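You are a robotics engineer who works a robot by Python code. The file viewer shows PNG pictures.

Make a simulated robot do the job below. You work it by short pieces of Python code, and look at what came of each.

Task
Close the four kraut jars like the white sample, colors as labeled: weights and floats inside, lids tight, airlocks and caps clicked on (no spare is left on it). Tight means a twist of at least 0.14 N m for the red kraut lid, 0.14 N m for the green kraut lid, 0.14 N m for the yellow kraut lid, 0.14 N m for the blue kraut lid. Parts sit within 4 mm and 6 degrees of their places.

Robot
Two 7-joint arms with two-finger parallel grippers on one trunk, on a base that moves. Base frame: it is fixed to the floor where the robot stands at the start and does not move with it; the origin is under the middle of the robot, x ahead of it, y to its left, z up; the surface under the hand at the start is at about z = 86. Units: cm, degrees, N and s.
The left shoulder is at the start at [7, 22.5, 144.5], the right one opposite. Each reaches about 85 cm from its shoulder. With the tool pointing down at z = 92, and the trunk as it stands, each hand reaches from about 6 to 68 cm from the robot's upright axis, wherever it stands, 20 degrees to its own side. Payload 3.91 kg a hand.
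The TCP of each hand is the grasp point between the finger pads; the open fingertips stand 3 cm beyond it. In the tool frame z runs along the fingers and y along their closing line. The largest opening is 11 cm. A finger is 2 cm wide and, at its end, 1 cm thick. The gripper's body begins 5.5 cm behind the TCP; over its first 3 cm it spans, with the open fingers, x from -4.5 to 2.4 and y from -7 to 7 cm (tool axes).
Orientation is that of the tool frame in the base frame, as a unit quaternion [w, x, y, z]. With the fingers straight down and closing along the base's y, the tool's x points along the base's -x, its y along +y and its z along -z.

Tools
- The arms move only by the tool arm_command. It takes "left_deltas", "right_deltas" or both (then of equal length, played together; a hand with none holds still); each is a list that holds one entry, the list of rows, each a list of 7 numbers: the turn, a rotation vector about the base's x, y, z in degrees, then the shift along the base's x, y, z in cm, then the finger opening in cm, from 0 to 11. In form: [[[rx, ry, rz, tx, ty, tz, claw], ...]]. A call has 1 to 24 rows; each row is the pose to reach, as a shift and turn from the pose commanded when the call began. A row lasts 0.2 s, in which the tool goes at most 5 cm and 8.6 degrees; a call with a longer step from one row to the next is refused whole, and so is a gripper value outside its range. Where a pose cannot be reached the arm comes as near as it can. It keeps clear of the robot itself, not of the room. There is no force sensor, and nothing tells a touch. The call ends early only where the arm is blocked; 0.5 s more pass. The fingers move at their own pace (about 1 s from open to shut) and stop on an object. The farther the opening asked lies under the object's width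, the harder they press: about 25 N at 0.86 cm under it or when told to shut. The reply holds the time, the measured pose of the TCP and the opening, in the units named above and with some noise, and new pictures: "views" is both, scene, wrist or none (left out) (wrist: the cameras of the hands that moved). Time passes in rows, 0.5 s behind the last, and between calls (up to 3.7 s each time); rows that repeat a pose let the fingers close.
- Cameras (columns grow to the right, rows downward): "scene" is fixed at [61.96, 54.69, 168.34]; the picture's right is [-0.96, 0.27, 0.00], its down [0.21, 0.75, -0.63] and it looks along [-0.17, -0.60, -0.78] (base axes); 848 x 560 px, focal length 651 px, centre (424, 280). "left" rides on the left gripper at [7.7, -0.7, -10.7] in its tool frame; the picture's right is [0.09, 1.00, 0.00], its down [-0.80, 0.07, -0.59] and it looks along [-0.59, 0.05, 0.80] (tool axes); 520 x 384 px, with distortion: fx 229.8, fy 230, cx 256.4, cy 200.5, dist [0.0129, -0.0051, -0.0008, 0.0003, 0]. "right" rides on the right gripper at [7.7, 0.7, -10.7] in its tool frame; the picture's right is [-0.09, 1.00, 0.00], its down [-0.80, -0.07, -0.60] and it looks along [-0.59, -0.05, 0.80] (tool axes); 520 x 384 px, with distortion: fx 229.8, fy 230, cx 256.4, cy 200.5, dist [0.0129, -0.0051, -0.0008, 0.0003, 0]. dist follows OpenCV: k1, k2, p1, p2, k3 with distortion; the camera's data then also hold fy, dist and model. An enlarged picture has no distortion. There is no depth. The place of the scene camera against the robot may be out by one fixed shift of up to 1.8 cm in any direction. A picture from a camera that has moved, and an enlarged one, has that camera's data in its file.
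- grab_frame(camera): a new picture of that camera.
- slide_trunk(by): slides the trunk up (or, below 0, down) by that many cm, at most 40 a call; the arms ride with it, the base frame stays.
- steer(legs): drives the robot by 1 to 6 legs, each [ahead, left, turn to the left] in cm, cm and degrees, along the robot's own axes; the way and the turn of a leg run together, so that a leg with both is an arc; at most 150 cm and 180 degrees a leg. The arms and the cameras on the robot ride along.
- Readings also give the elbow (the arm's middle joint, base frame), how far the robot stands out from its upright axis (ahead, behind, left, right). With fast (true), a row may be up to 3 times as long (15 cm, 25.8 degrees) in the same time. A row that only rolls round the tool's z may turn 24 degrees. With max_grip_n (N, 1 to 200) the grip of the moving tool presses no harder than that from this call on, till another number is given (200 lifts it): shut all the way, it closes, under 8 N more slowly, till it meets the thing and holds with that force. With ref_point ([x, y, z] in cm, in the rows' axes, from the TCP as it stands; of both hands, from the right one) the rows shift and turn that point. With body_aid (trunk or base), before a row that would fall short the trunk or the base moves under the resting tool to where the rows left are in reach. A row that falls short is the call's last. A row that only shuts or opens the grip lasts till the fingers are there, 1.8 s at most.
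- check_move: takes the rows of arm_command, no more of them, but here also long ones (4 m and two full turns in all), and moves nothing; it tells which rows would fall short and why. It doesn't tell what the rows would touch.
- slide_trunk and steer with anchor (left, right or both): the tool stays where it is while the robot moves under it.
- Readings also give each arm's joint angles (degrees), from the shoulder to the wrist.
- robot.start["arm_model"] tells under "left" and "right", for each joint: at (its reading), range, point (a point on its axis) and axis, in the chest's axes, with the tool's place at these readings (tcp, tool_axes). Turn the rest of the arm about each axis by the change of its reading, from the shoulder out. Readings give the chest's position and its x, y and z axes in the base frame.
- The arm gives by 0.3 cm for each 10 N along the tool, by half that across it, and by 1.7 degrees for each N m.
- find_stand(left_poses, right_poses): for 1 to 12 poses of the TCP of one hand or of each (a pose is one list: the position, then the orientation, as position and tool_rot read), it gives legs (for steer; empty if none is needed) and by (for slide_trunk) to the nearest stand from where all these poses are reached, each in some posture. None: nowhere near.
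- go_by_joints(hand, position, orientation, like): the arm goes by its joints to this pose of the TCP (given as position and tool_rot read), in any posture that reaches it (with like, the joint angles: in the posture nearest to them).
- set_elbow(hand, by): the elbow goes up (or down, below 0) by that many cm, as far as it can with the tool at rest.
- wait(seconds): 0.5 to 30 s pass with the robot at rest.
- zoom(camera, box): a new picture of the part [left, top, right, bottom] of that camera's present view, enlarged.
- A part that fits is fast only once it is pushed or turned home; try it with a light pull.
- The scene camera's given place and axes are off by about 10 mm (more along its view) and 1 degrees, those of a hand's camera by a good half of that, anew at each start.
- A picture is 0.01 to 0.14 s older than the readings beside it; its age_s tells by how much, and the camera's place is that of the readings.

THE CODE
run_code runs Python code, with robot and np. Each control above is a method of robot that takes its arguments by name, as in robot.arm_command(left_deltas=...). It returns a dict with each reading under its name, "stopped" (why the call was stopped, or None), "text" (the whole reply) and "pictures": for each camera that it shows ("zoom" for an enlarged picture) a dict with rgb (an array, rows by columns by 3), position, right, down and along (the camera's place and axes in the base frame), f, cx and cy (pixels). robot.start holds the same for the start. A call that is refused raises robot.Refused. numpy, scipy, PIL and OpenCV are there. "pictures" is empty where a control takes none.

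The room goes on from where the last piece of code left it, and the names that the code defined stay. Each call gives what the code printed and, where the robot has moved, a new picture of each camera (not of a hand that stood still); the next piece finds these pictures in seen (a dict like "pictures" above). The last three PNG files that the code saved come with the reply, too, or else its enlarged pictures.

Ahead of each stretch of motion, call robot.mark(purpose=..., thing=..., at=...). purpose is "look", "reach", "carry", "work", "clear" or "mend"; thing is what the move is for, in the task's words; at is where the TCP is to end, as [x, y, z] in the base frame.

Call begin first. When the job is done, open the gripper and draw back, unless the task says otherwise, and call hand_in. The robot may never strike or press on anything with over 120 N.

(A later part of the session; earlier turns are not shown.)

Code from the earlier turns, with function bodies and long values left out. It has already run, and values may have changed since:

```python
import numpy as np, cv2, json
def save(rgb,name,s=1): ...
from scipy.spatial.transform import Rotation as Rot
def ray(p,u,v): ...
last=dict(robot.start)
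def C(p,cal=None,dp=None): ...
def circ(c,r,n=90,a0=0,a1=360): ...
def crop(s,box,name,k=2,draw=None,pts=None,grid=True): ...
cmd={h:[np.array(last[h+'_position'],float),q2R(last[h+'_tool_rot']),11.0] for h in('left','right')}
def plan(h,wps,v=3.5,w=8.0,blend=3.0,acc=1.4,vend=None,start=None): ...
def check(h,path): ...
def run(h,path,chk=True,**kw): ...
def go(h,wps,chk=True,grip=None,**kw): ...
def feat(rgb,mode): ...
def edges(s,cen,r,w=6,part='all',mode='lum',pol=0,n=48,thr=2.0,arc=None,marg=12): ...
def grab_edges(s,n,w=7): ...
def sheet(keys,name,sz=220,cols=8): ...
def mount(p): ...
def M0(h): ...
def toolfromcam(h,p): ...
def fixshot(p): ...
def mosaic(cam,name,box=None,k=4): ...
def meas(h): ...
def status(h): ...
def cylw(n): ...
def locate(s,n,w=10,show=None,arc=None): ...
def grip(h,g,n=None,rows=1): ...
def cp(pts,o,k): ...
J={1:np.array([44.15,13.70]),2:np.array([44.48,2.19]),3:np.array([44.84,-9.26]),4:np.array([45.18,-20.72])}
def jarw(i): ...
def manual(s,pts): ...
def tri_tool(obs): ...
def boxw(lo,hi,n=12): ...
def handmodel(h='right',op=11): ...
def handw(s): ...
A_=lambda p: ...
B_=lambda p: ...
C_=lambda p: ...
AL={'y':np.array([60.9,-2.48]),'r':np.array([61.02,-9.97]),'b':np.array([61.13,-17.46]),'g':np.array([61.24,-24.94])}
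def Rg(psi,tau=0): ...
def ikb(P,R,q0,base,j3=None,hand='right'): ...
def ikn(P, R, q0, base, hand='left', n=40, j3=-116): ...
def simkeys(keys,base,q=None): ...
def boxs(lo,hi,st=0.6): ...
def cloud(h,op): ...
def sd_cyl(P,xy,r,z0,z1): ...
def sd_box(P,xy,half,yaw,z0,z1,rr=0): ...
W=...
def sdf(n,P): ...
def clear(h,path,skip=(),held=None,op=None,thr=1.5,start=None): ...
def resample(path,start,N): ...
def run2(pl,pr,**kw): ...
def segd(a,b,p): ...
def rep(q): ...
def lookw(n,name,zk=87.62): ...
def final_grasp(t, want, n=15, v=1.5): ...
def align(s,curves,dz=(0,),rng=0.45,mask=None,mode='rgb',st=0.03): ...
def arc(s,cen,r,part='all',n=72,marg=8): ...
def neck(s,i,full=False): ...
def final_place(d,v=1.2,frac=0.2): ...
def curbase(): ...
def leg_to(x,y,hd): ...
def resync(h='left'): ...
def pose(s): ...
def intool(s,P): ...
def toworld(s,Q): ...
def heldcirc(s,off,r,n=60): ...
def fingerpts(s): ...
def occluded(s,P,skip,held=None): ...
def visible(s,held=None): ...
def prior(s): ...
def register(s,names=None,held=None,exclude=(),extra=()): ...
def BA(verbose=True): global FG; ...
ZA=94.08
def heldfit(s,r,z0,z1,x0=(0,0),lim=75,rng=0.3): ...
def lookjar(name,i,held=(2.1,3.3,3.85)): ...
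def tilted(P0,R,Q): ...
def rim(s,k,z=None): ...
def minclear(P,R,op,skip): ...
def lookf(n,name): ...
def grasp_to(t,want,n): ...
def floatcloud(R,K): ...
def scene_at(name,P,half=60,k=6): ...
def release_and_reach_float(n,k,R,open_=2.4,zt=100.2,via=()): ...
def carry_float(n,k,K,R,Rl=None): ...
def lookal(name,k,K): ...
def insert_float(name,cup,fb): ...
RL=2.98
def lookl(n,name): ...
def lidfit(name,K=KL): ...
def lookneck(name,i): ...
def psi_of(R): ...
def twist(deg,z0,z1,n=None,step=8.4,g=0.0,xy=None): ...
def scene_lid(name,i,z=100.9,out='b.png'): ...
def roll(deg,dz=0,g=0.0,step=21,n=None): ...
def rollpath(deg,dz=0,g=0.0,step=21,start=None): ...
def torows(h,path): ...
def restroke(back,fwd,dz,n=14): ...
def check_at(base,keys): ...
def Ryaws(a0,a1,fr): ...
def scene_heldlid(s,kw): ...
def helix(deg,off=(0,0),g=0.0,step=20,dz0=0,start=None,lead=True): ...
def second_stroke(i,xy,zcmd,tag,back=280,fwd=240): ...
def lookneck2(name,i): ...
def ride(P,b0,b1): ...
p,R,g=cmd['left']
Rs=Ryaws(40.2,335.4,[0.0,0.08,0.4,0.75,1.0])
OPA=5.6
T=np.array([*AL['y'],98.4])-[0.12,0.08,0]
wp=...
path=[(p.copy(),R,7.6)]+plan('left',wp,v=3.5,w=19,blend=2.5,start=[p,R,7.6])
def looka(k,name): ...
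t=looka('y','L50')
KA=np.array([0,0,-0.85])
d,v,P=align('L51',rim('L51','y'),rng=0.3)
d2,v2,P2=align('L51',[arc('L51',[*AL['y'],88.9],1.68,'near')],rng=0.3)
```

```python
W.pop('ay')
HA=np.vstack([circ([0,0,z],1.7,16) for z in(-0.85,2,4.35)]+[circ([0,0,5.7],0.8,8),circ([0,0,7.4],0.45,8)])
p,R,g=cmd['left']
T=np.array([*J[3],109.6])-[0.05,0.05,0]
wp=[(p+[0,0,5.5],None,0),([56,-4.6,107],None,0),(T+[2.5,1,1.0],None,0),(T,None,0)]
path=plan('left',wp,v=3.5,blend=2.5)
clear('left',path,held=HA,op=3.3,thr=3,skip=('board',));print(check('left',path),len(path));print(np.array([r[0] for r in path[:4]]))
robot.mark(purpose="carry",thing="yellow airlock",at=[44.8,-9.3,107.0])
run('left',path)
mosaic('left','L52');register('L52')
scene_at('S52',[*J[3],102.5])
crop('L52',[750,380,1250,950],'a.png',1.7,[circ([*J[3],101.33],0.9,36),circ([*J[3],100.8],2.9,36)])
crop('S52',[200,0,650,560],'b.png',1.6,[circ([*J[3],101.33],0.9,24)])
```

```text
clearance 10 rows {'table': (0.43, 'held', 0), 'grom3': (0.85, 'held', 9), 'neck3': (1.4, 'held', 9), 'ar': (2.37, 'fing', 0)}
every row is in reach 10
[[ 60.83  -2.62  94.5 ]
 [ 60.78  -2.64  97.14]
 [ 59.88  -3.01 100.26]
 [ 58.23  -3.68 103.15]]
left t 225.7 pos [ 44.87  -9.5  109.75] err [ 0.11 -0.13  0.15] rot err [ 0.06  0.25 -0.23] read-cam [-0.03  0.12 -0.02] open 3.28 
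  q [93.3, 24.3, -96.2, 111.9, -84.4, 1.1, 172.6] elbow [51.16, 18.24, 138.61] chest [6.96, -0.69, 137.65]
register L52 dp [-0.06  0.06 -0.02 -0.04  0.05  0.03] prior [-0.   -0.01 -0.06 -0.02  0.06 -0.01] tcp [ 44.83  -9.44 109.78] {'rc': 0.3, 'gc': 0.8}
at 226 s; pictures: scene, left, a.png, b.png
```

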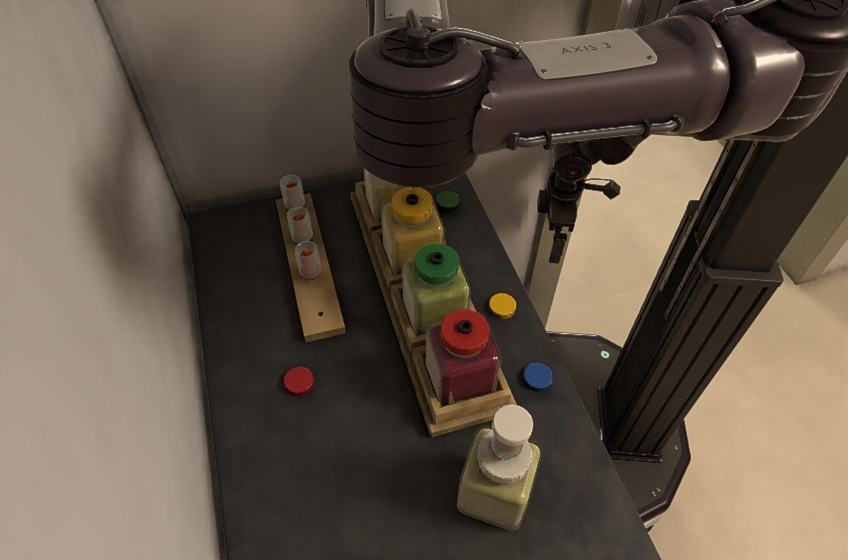

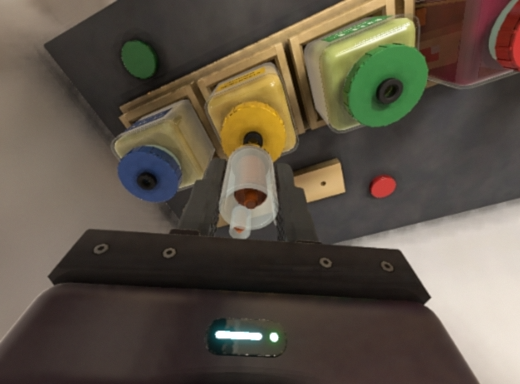

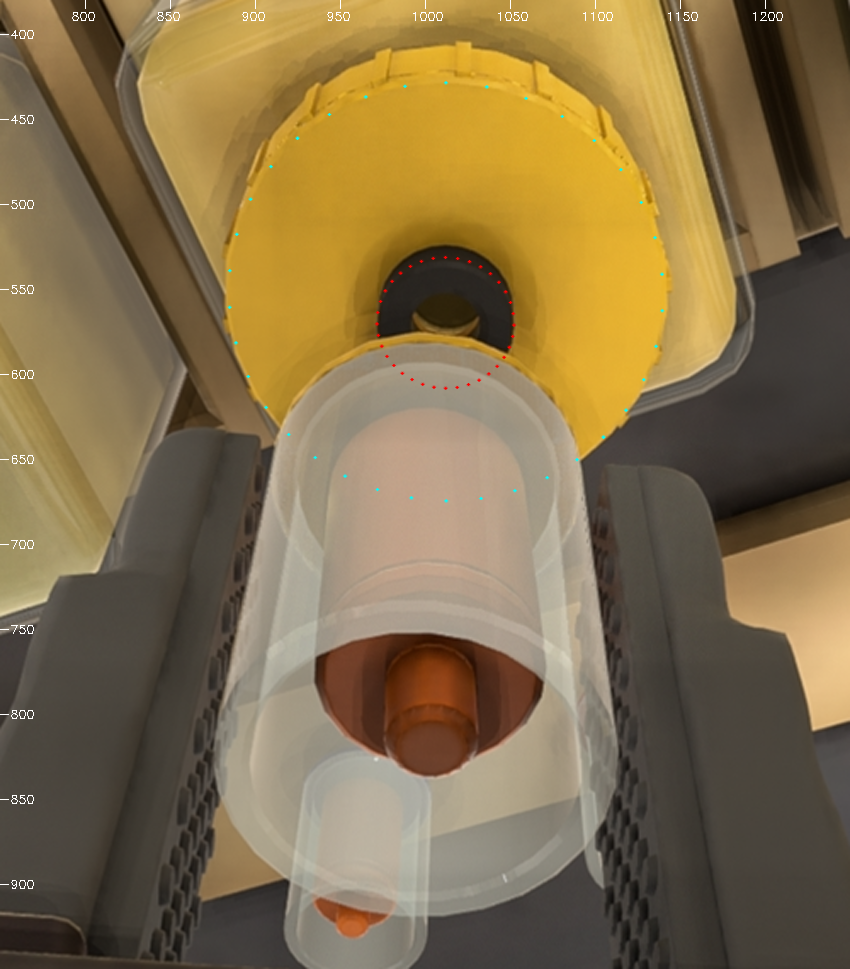

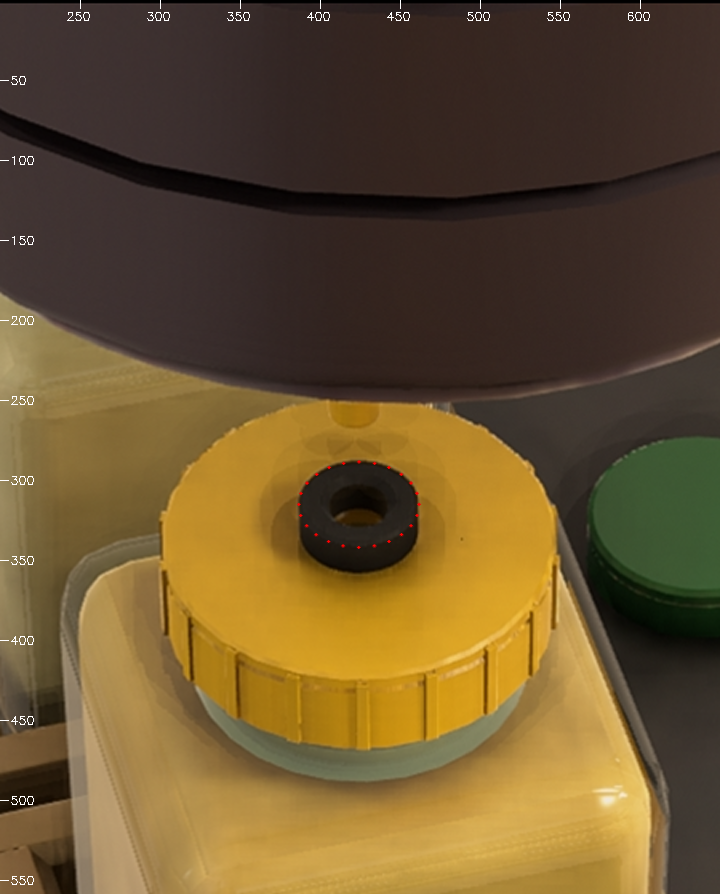

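```python
def heldair(name,Ht=KA):
    """held airlock: rim and cup bottom in tool"""
    tp,R=pose(name);up=np.array([0,0,1.])
    w=toworld(name,Ht);wb=w-[0,0,5.18]
    d,v,P=align(name,[arc(name,w,1.68),arc(name,w,1.44)],rng=0.3)
    d2,v2,P2=align(name,[arc(name,wb,1.68,'near')],rng=0.3)
    print('rim',w+d,v,'tool',intool(name,w+d),' bottom',wb+d2,v2,'tool',intool(name,wb+d2));return w+d,wb+d2,P,P2
def grom(name,i):
    x,y=J[i]
    d,v,P=align(name,[arc(name,[x,y,100.8],0.9,(0,75)),arc(name,[x,y,100.8-1.57],RL,(0,60))],rng=0.4)
    print('grommet',np.r_[x,y,101.33]+d,v);return np.r_[x,y,101.33]+d,P
wr,wb,P1,P2=heldair('L52');G,P3=grom('L52',3)
crop('L52',[850,380,1180,950],'a.png',1.7,[P1,P2,P3])
crop('S52',[360,220,490,370],'b.png',6,[circ([*J[3],101.33],0.9,24),circ([*J[3],101.33],0.42,24),circ([wb[0],wb[1],102.8],0.37,24)])
c=C('S52');o,dr=ray(c,421.5,257);print(o+dr*(wb[1]-o[1])/dr[1])
```

```text
rim [ 44.91  -9.5  110.63] 3.16 tool [-0.09 -0.02 -0.85]  bottom [ 44.84  -9.49 105.45] 4.86 tool [-0.04 -0.03  4.33]
grommet [ 44.84  -9.33 101.33] 5.37
[ 44.82  -9.49 103.08]
at 226 s; pictures: a.png, b.png
```

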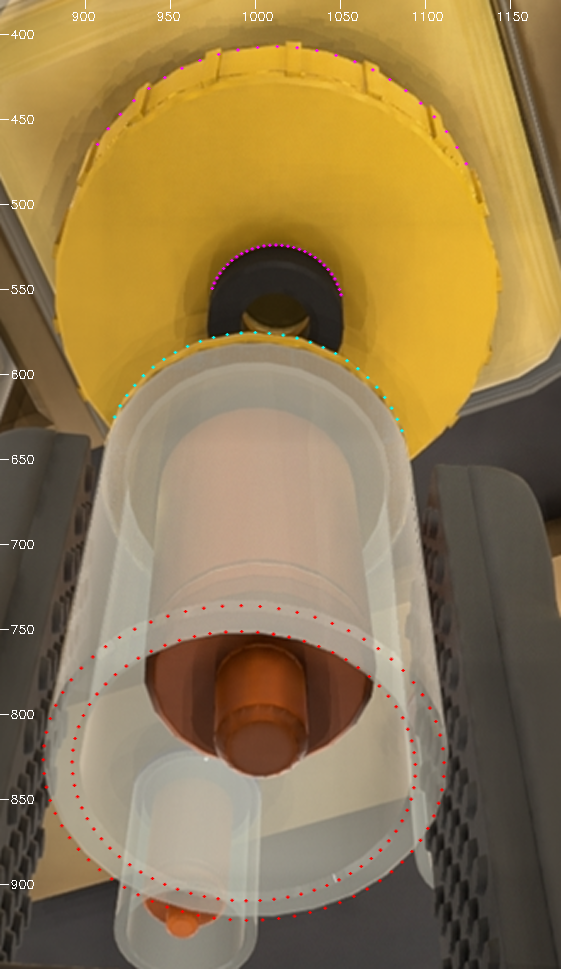

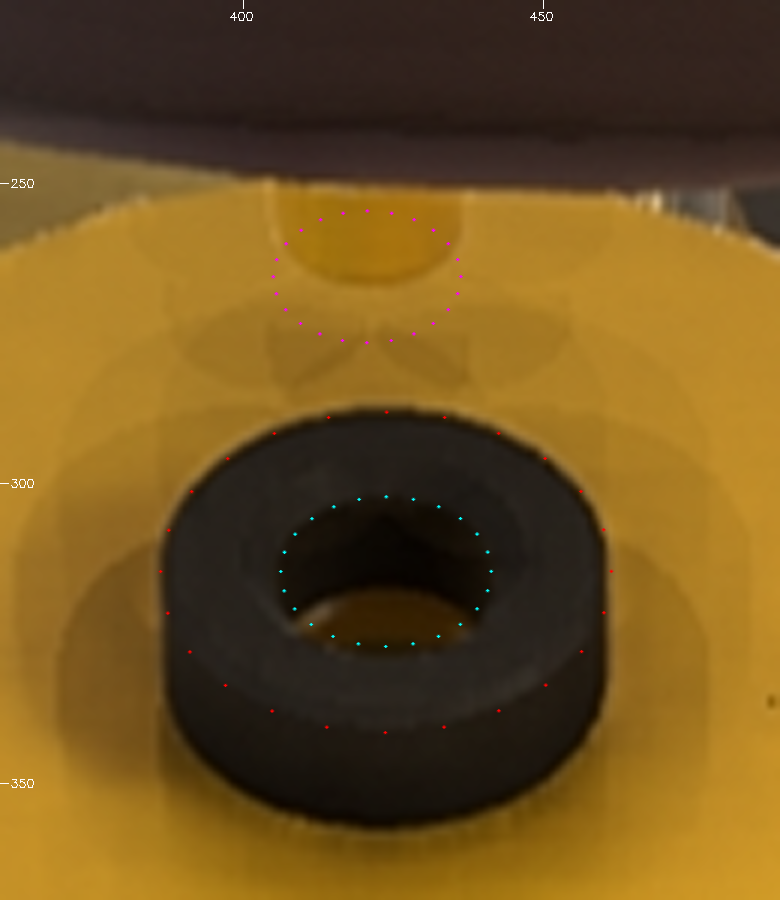

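```python
p,R,g=cmd['left'];R2=Rot.from_euler('z',-12,degrees=True)*R
d=np.array([0.0,0.17,-1.5])
path=plan('left',[(p+[d[0],d[1],-0.9],R2,0),(p+d,R2,0)],v=1.0,w=6,acc=0.6,blend=0.2)
run('left',path)
def lookair(i,n):
    L,S='L%d'%n,'S%d'%n
    mosaic('left',L);register(L);scene_at(S,[*J[i],102.5])
    wr,wb,P1,P2=heldair(L);G,P3=grom(L,i)
    crop(L,[850,380,1180,950],'a.png',1.5,[P1,P2,P3])
    crop(S,[340,150,510,380],'b.png',4,[circ([*J[i],101.33],0.9,24),circ([*J[i],101.33],0.42,24),circ(wb-[0,0,2.37],0.37,24)])
    return wr,wb,G
wr,wb,G=lookair(3,53)
```

```text
left t 227.1 pos [ 44.87  -9.36 108.26] err [ 0.11 -0.16  0.16] rot err [ 0.01  0.36 -0.47] read-cam [-0.04  0.15  0.1 ] open 3.28 
  q [102.1, 22.5, -108.8, 113.0, -72.5, 5.2, 162.2] elbow [50.71, 18.06, 142.89] chest [6.98, -0.72, 137.71]
register L53 dp [-0.02  0.1  -0.08 -0.04  0.13  0.12] prior [-0.04  0.07 -0.06 -0.02  0.07  0.05] tcp [ 44.83  -9.23 108.38] {'rc': 0.3, 'gc': 0.9}
rim [ 44.91  -9.29 109.23] 3.21 tool [-0.1  -0.01 -0.85]  bottom [ 44.81  -9.28 104.05] 5.74 tool [-0.04 -0.02  4.33]
grommet [ 44.8   -9.33 101.33] 5.38
at 227 s; pictures: scene, left, a.png, b.png
```

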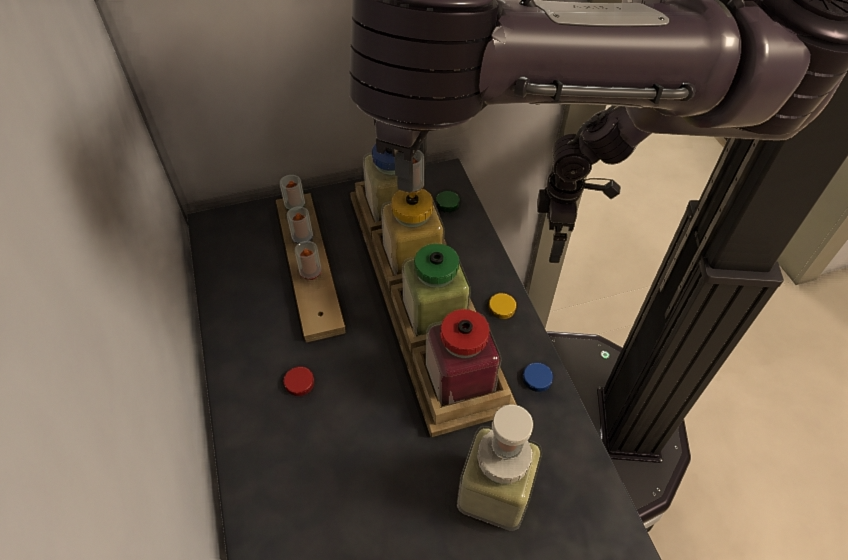

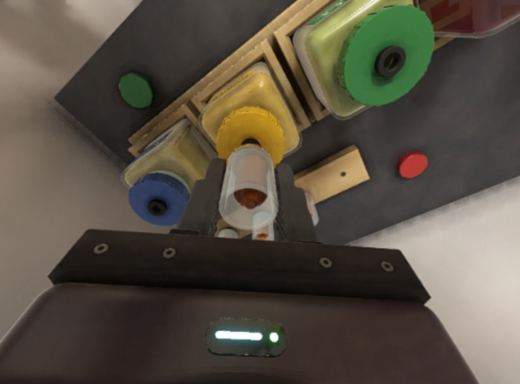

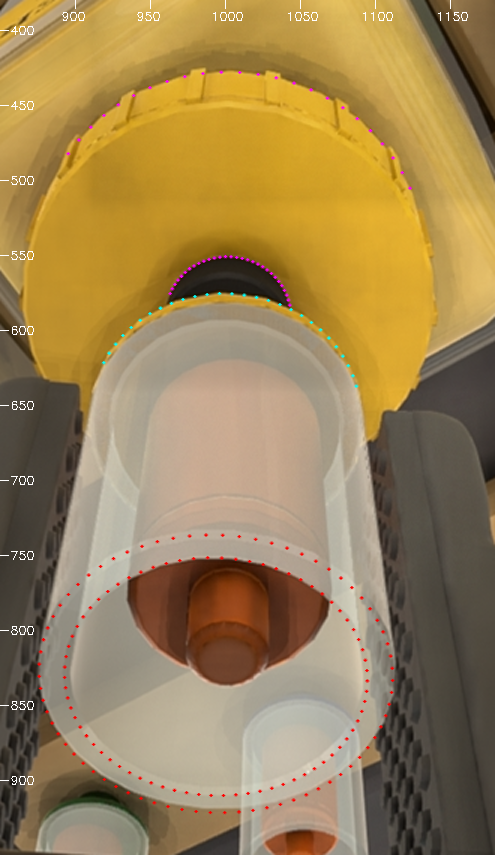

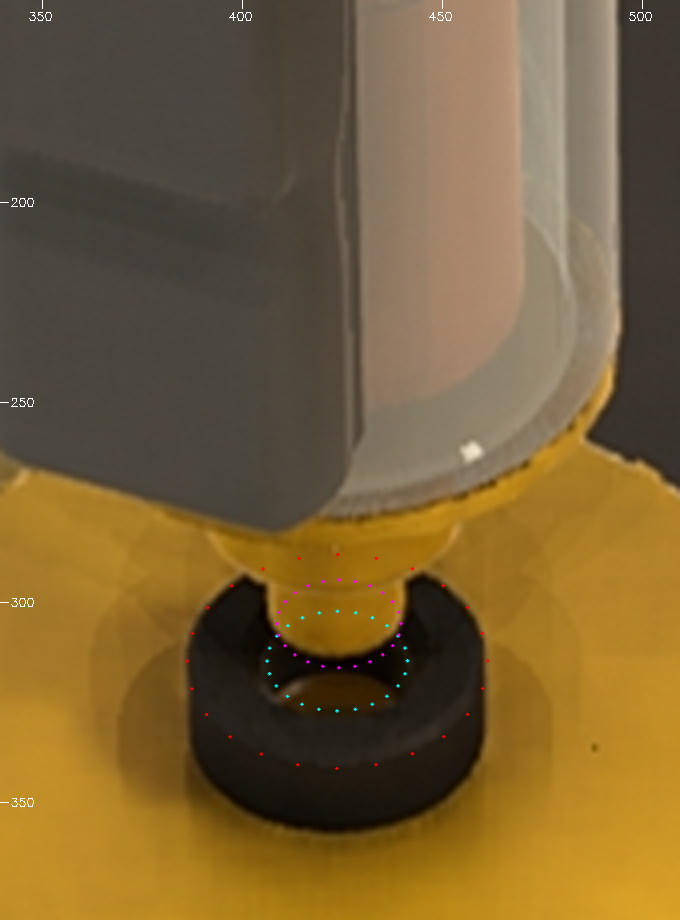

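```python
p0,R,g=cmd['left'];p0=p0.copy()
robot.mark(purpose="work",thing="yellow airlock",at=[44.8,-9.3,106.9])
path=[(p0+[0,-0.04,-z],R,0) for z in(0.3,0.7,1.1,1.5,1.8,1.95)]
run('left',path)
wr,wb,G=lookair(3,54)
```

```text
left t 228.4 pos [ 44.84  -9.16 106.95] err [0.07 0.07 0.8 ] rot err [ 0.07  0.02 -0.4 ] read-cam [ 0.1  -0.03  0.17] open 3.28 
  q [100.5, 21.9, -109.7, 112.0, -71.7, 3.3, 161.8] elbow [50.92, 17.06, 142.26] chest [6.87, -0.61, 137.8]
register L54 dp [-0.17  0.17 -0.15 -0.04 -0.07  0.16] prior [-0.07  0.06 -0.1   0.05 -0.01  0.08] tcp [ 44.8   -9.24 107.11] {'rc': 0.3, 'gc': 0.8}
rim [ 44.88  -9.31 107.96] 3.16 tool [-0.1  -0.01 -0.85]  bottom [ 44.82  -9.28 102.78] 5.66 tool [-0.05 -0.01  4.33]
grommet [ 44.84  -9.3  101.33] 3.99
at 228 s; pictures: scene, left, a.png, b.png
```

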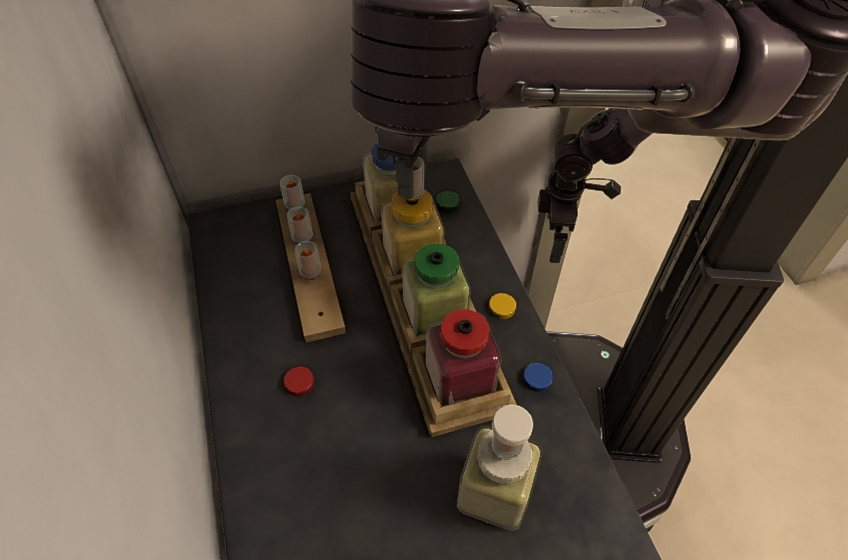

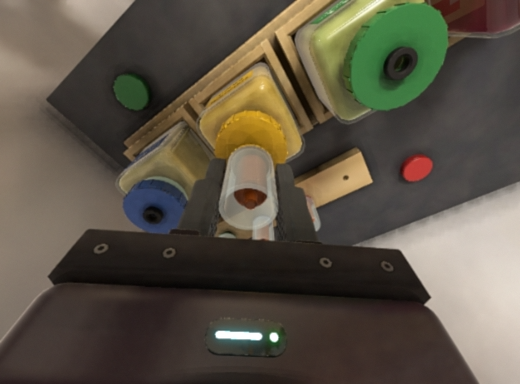

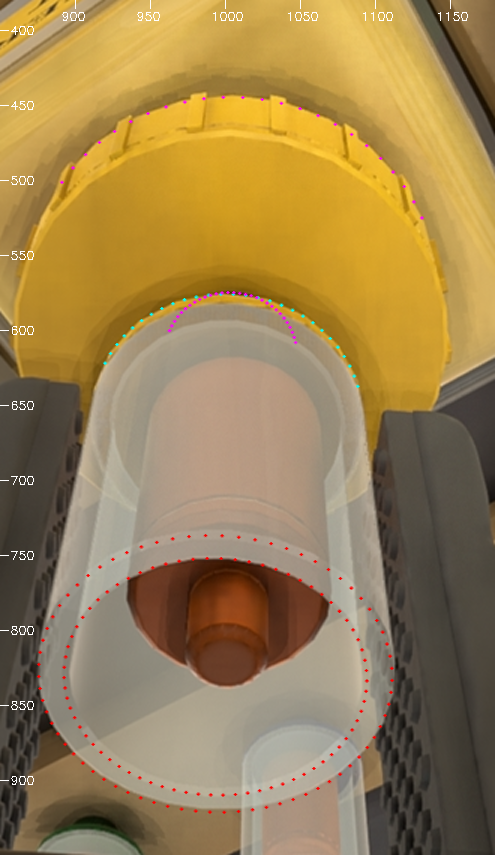

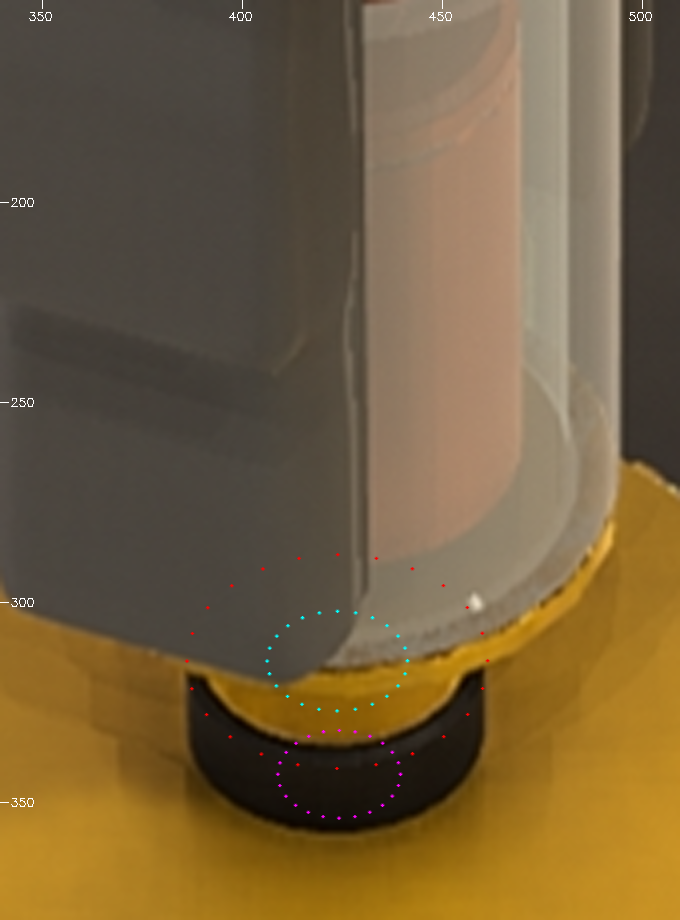

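```python
p,R,g=cmd['left']
robot.mark(purpose="work",thing="yellow airlock",at=[44.8,-9.3,107.3])
run('left',[(p+[0,0,z],R,0) for z in(0.35,0.7,0.9)])
scene_at('S55',[*J[3],102.5])
D=[circ([*J[3],101.33],0.9,24)]
save(np.hstack([crop('S54',[280,230,570,500],None,3,D),crop('S55',[280,230,570,500],None,3,D)]),'b.png')
```

```text
left t 229.3 pos [ 44.87  -9.13 106.98] err [ 0.11  0.1  -0.07] rot err [-0.02  0.12 -0.38] read-cam [ 0.11 -0.02  0.17] open 3.32 
  q [100.5, 22.3, -109.5, 112.5, -71.8, 3.3, 161.9] elbow [50.8, 17.44, 142.17] chest [7.03, -0.75, 137.75]
at 229 s; pictures: scene, b.png
```

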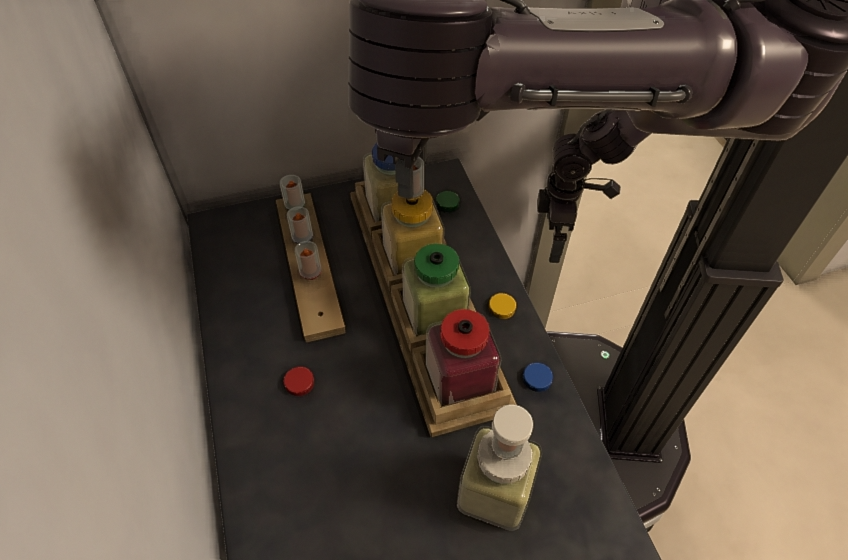

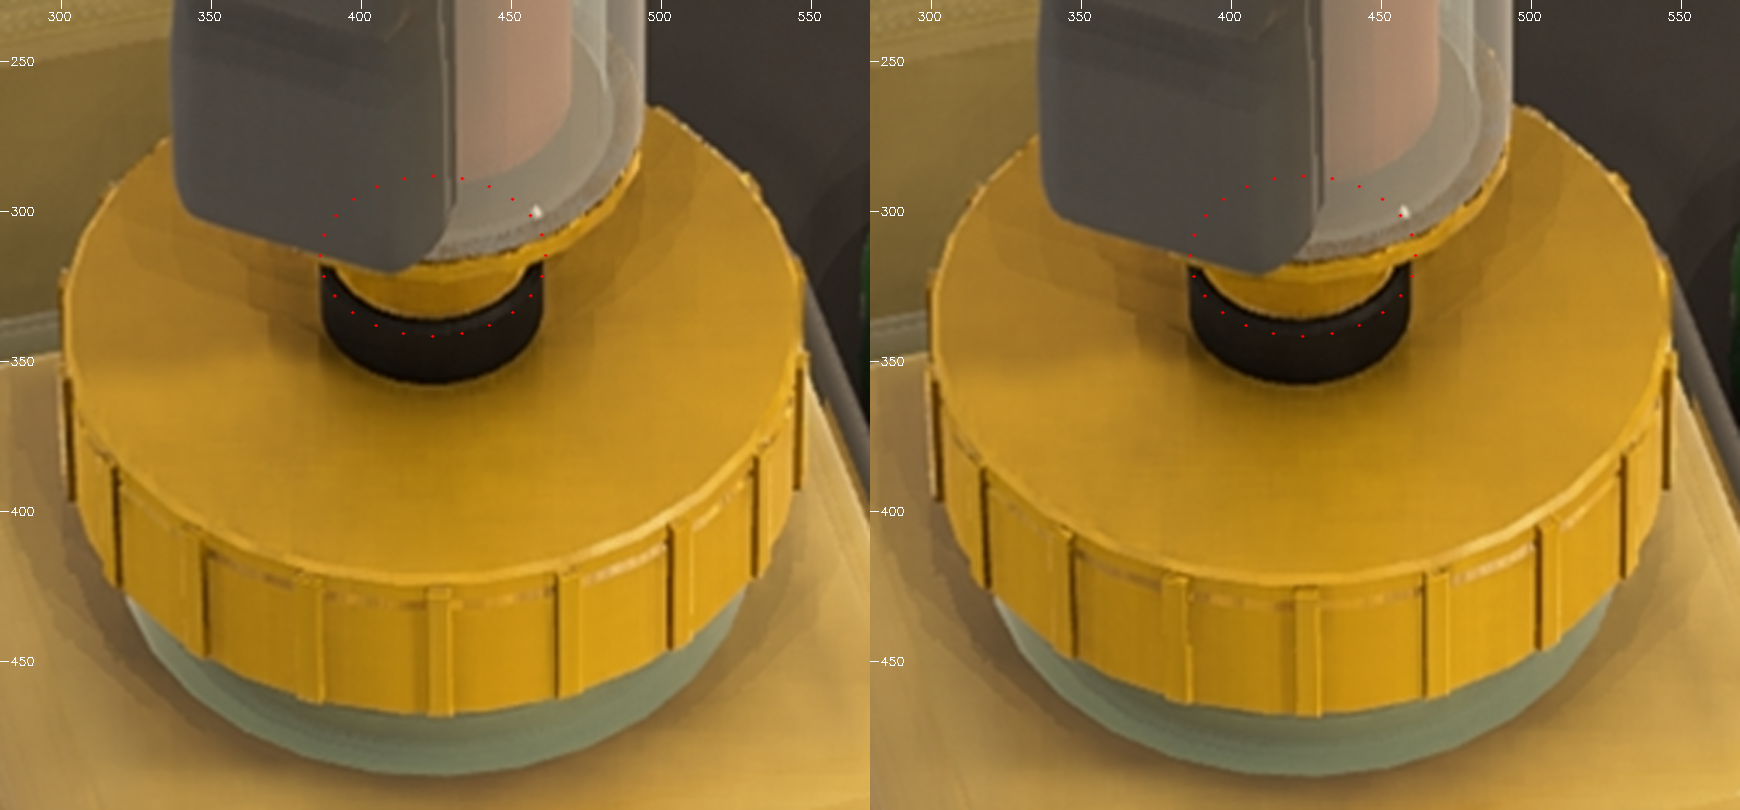

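```python
p,R,g=cmd['left']
run('left',[(p+[0,0,0.2],R,0)])
scene_at('S56',[*J[3],102.5])
save(np.hstack([crop('S55',[280,230,570,500],None,3,D),crop('S56',[280,230,570,500],None,3,D)]),'b.png')
```

```text
left t 229.7 pos [ 44.83  -9.05 107.06] err [ 0.06  0.19 -0.19] rot err [-0.18  0.22 -0.45] read-cam [ 0.16 -0.09  0.1 ] open 3.32 
  q [100.5, 22.3, -109.5, 112.4, -71.9, 3.3, 161.9] elbow [50.8, 17.44, 142.17] chest [7.05, -0.74, 137.76]
at 230 s; pictures: scene, b.png
```

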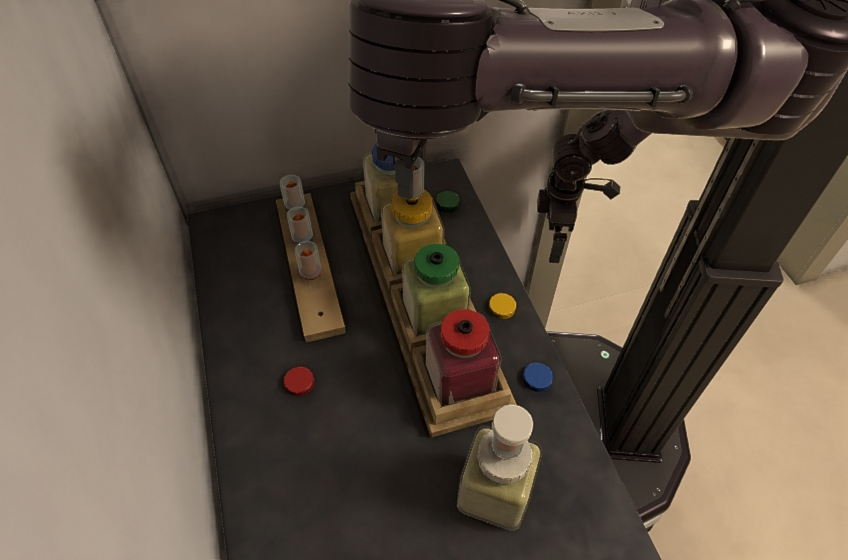

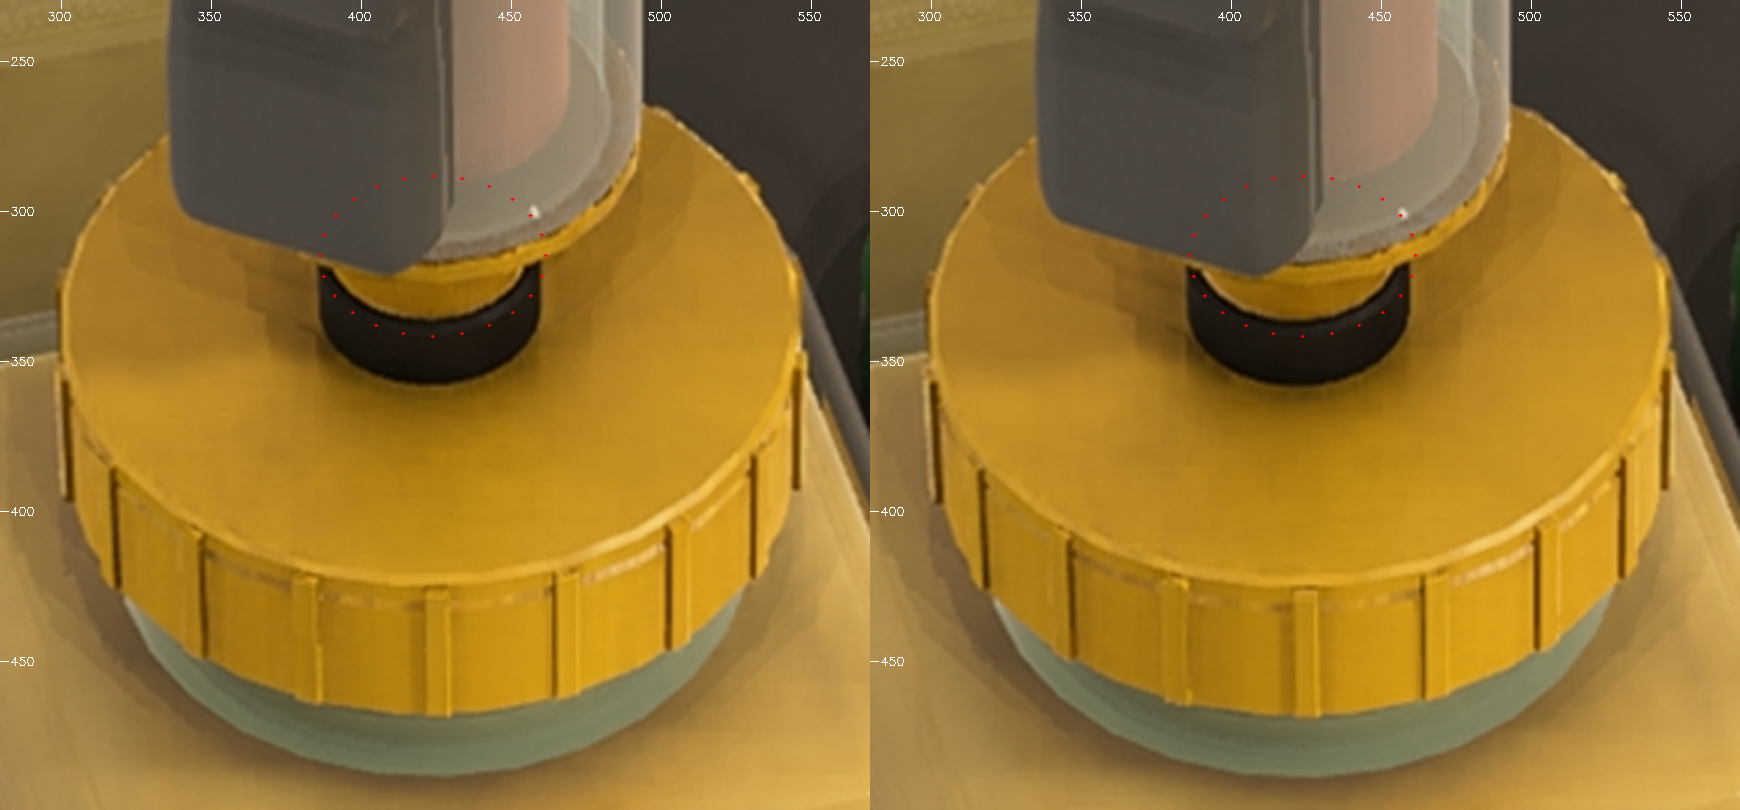

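```python
W['air3']=('c',J[3],1.7,101.3,108.0)
def leave_to(T,Rend,op=OPA,opend=None,mid=None,rise=1.2,out=3.8):
    p,R,g=cmd['left'];e=-R.apply([1,0,0]);e[2]=0;e/=np.linalg.norm(e);opend=op if opend is None else opend
    a=p+e*out+[0,0,rise]
    wp=[(a,R,op)]+(mid or [])+[(np.array(T)+[0,0,2.0],Rend,opend),(T,Rend,opend)]
    return [(p.copy(),R,op)]+plan('left',wp,v=3.5,w=8,blend=2.5,start=[p,R,op])
T=np.array([*AL['b'],98.3])-[0.1,0.05,0]
path=leave_to(T,Rg(-50))
clear('left',path,thr=3);print(check('left',path),len(path))
print(check('left',path+[(T-[0,0,5.2],Rg(-50),3),(T+[0,0,4],Rg(-50),3),(np.r_[J[4],109],Rg(-50),3),(np.r_[J[4],106],Rg(-50),3)]))
print(minclear(T-[0,0,5.2],Rg(-50),OPA,('ab',)),minclear(np.r_[J[4],107],Rg(-50),OPA,('neck4','grom4')))
```

```text
clearance 10 rows {'air3': (1.07, 'tip', 1), 'ab': (1.49, 'tip', 9)}
every row is in reach 10
every row is in reach
(2.35, 'board', 'tip') (5.6, 'jar4', 'tip')
at 230 s; pictures: scene
```

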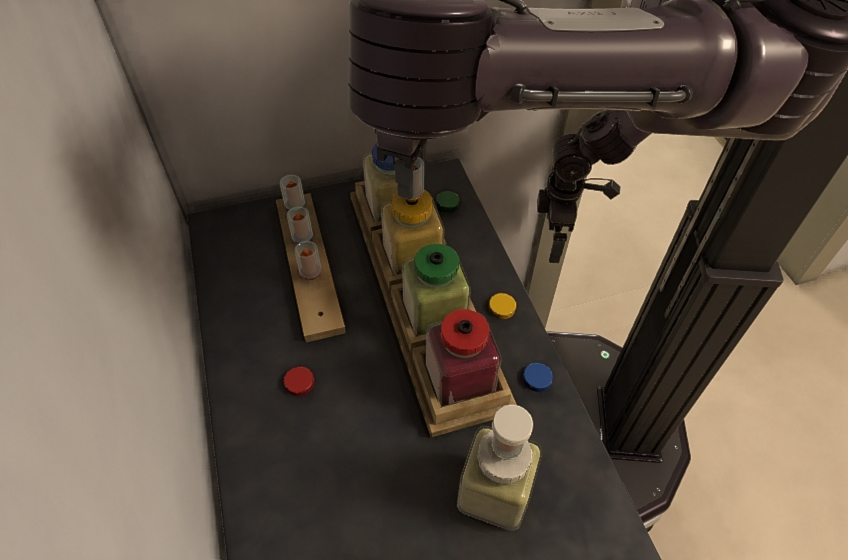

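```python
robot.mark(purpose="clear",thing="yellow airlock",at=[48,-11.6,108.4])
run('left',path[:1])
robot.mark(purpose="reach",thing="blue airlock",at=[61.1,-17.55,93.2])
run('left',path[1:])
t=looka('b','L57')
scene_at('S57',[*J[3],104]);crop('S57',[200,0,650,560],'b.png',1.5,[circ([*J[3],107.96],1.68,36),circ([*J[3],102.78],1.68,36)])
```

```text
left t 230.9 pos [ 44.81  -9.16 107.47] err [0.05 0.07 0.22] rot err [-0.16  0.41 -0.42] read-cam [ 0.05  0.   -0.12] open 5.61 
  q [100.8, 22.4, -109.2, 112.5, -72.1, 3.8, 161.9] elbow [51.03, 17.48, 142.13] chest [7.01, -0.7, 137.78]
left t 233.0 pos [ 61.03 -17.61  98.27] err [ 0.01 -0.   -0.03] rot err [ 0.23  0.64 -0.43] read-cam [ 0.16 -0.09  0.12] open 5.61 
  q [91.0, -1.0, -124.0, 55.6, -61.6, 19.8, 120.7] elbow [48.56, 5.76, 136.77] chest [6.98, -0.68, 137.33]
register L57 dp [-0.07 -0.09 -0.07  0.08 -0.05  0.06] prior [-0.07 -0.09 -0.07  0.08 -0.05  0.06] tcp [ 61.11 -17.65  98.33] {}
rim [ 61.08 -17.62  94.08] moved [-0.05 -0.07  0.  ] 3.32 in tool [0.01 0.02 4.25]
at 233 s; pictures: scene, left, a.png, b.png
```

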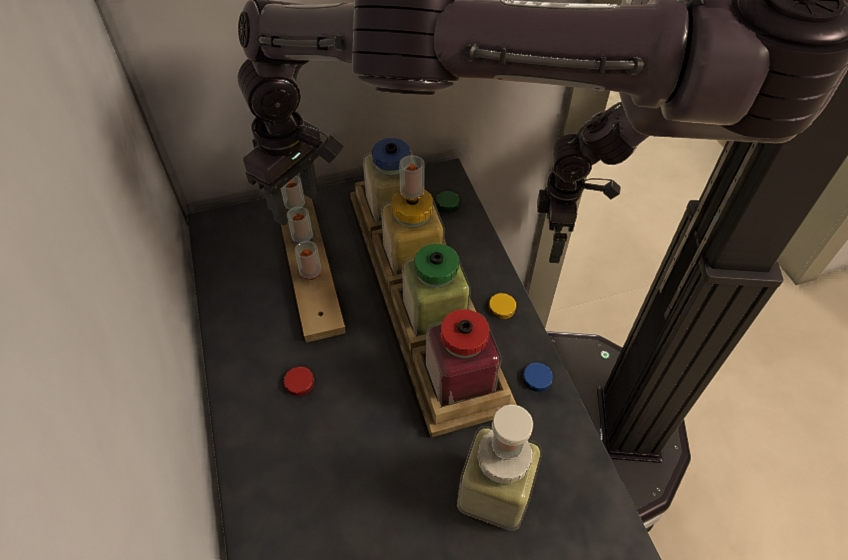

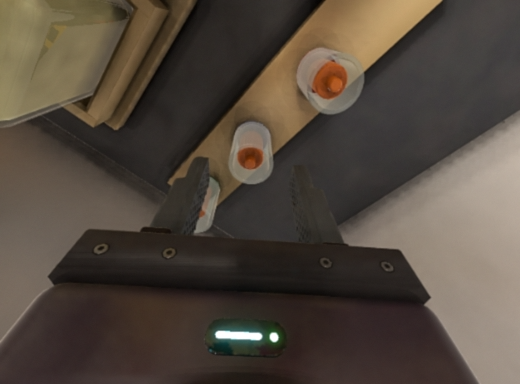

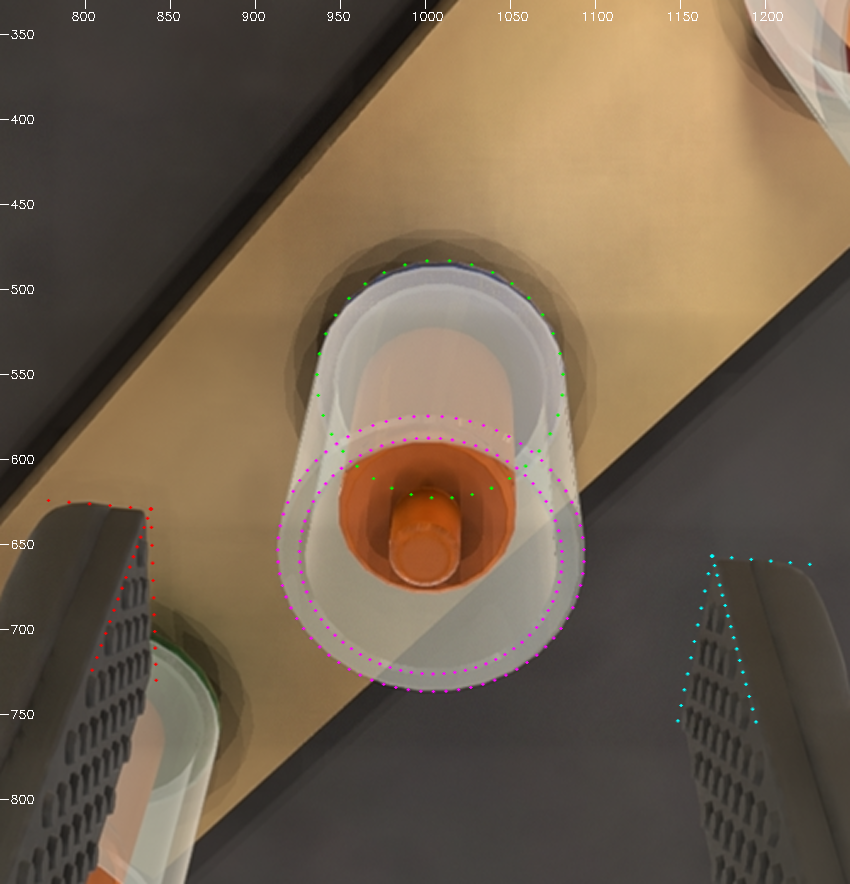

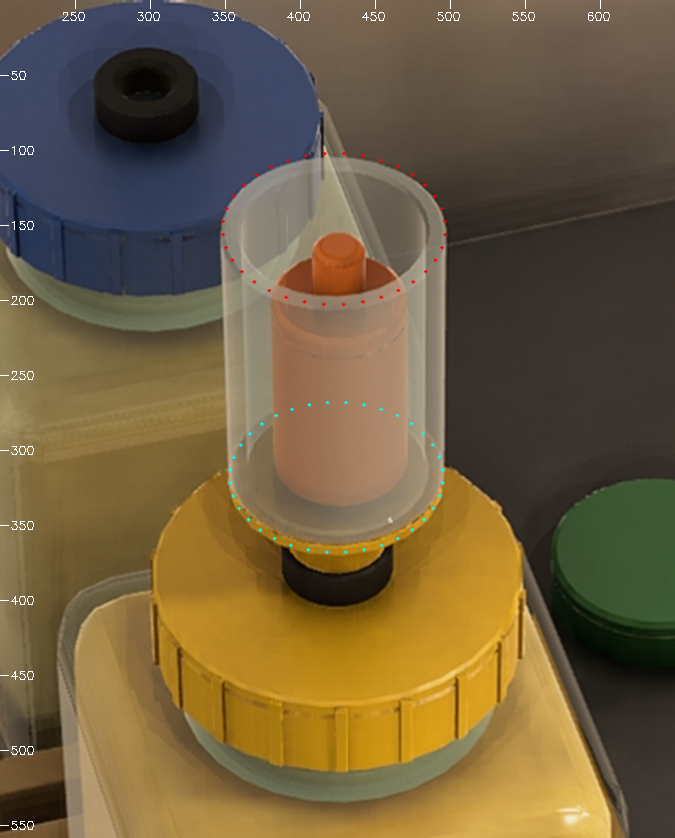

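```python
grasp_to(t,KA,24);assert 3.1<last['left_opening']<3.5
W.pop('ab')
p,R,g=cmd['left']
HA=np.vstack([circ([0,0,z],1.7,16) for z in(-0.85,2,4.35)]+[circ([0,0,5.7],0.8,8),circ([0,0,6.7],0.45,8)])
T=np.array([*J[4],108.35])-[0.07,0.03,0]
wp=[(p+[0,0,5.5],None,0),([56,-18.6,107],None,0),(T+[2.5,0.5,1.8],None,0),(T+[0,0,0.9],None,0),(T,None,0)]
path=plan('left',wp,v=3.5,blend=2.5)
clear('left',path,held=HA,op=3.3,thr=3,skip=('board',));print(check('left',path),len(path));print(np.array([r[0] for r in path]))
```

```text
left t 235.3 pos [ 61.12 -17.57  93.45] err [0.08 0.01 0.25] rot err [ 0.07  0.25 -0.4 ] read-cam [0.   0.04 0.03] open 3.31 
  q [84.3, -3.8, -126.1, 48.3, -58.3, 18.4, 118.7] elbow [47.61, 4.53, 132.98] chest [6.97, -0.67, 137.33]
clearance 10 rows {'grom4': (0.3, 'held', 9), 'neck4': (0.85, 'held', 9), 'table': (1.16, 'held', 0)}
every row is in reach 10
[[ 61.03 -17.58  94.52]
 [ 60.99 -17.59  97.12]
 [ 60.09 -17.78 100.21]
 [ 58.38 -18.12 103.08]
 [ 56.58 -18.48 105.86]
 [ 54.05 -19.01 107.72]
 [ 50.96 -19.65 108.88]
 [ 47.88 -20.3  109.91]
 [ 45.47 -20.78 109.39]
 [ 45.08 -20.86 108.35]]
at 235 s; pictures: scene, left
```

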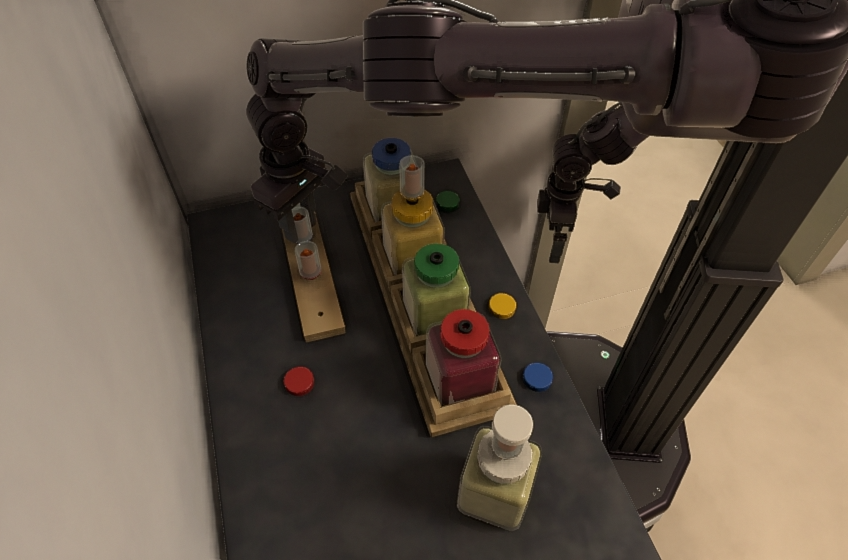

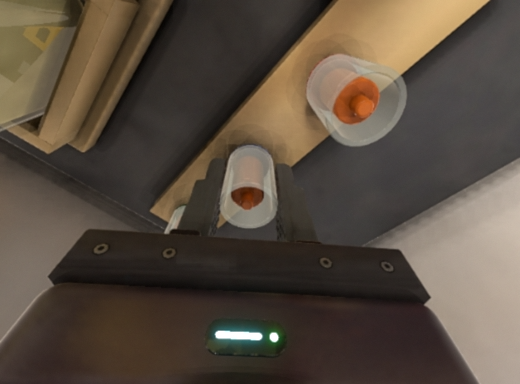

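```python
T=np.array([*J[4],108.65])-[0.07,0.03,0]
wp=[(p+[0,0,5.5],None,0),([56,-18.6,107],None,0),(T+[2.5,0.5,1.6],None,0),(T+[0,0,0.8],None,0),(T,None,0)]
path=plan('left',wp,v=3.5,blend=2.5)
robot.mark(purpose="carry",thing="blue airlock",at=[45.15,-20.8,108.7])
run('left',path)
KA_=KA.copy()
def lookair(i,n,Ht=None):
    L,S='L%d'%n,'S%d'%n
    mosaic('left',L);register(L);scene_at(S,[*J[i],102.5])
    wr,wb,P1,P2=heldair(L,KA if Ht is None else np.array(Ht));G,P3=grom(L,i)
    crop(L,[850,380,1180,950],'a.png',1.5,[P1,P2,P3])
    crop(S,[340,150,510,380],'b.png',4,[circ([*J[i],101.33],0.9,24),circ([*J[i],101.33],0.42,24),circ(wb-[0,0,2.32],0.41,24)])
    return wr,wb,G
wr,wb,G=lookair(4,58,[0,0,-0.7])
```

```text
left t 237.8 pos [ 45.03 -20.69 108.79] err [-0.05  0.17  0.14] rot err [ 0.1   0.31 -0.37] read-cam [ 0.11 -0.09  0.03] open 3.31 
  q [103.7, 0.5, -110.1, 89.7, -70.0, 14.0, 148.8] elbow [48.11, 6.4, 144.1] chest [6.95, -0.68, 137.63]
register L58 dp [-0.04 -0.1   0.04  0.06 -0.07  0.03] prior [-0.02 -0.1   0.03  0.06 -0.04  0.01] tcp [ 45.09 -20.76 108.82] {'gc': 0.3}
rim [ 45.13 -20.86 109.52] 3.11 tool [-0.1  -0.02 -0.7 ]  bottom [ 45.2  -20.9  104.34] 6.05 tool [-0.19  0.01  4.48]
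grommet [ 45.11 -20.78 101.33] 2.99
at 238 s; pictures: scene, left, a.png, b.png
```

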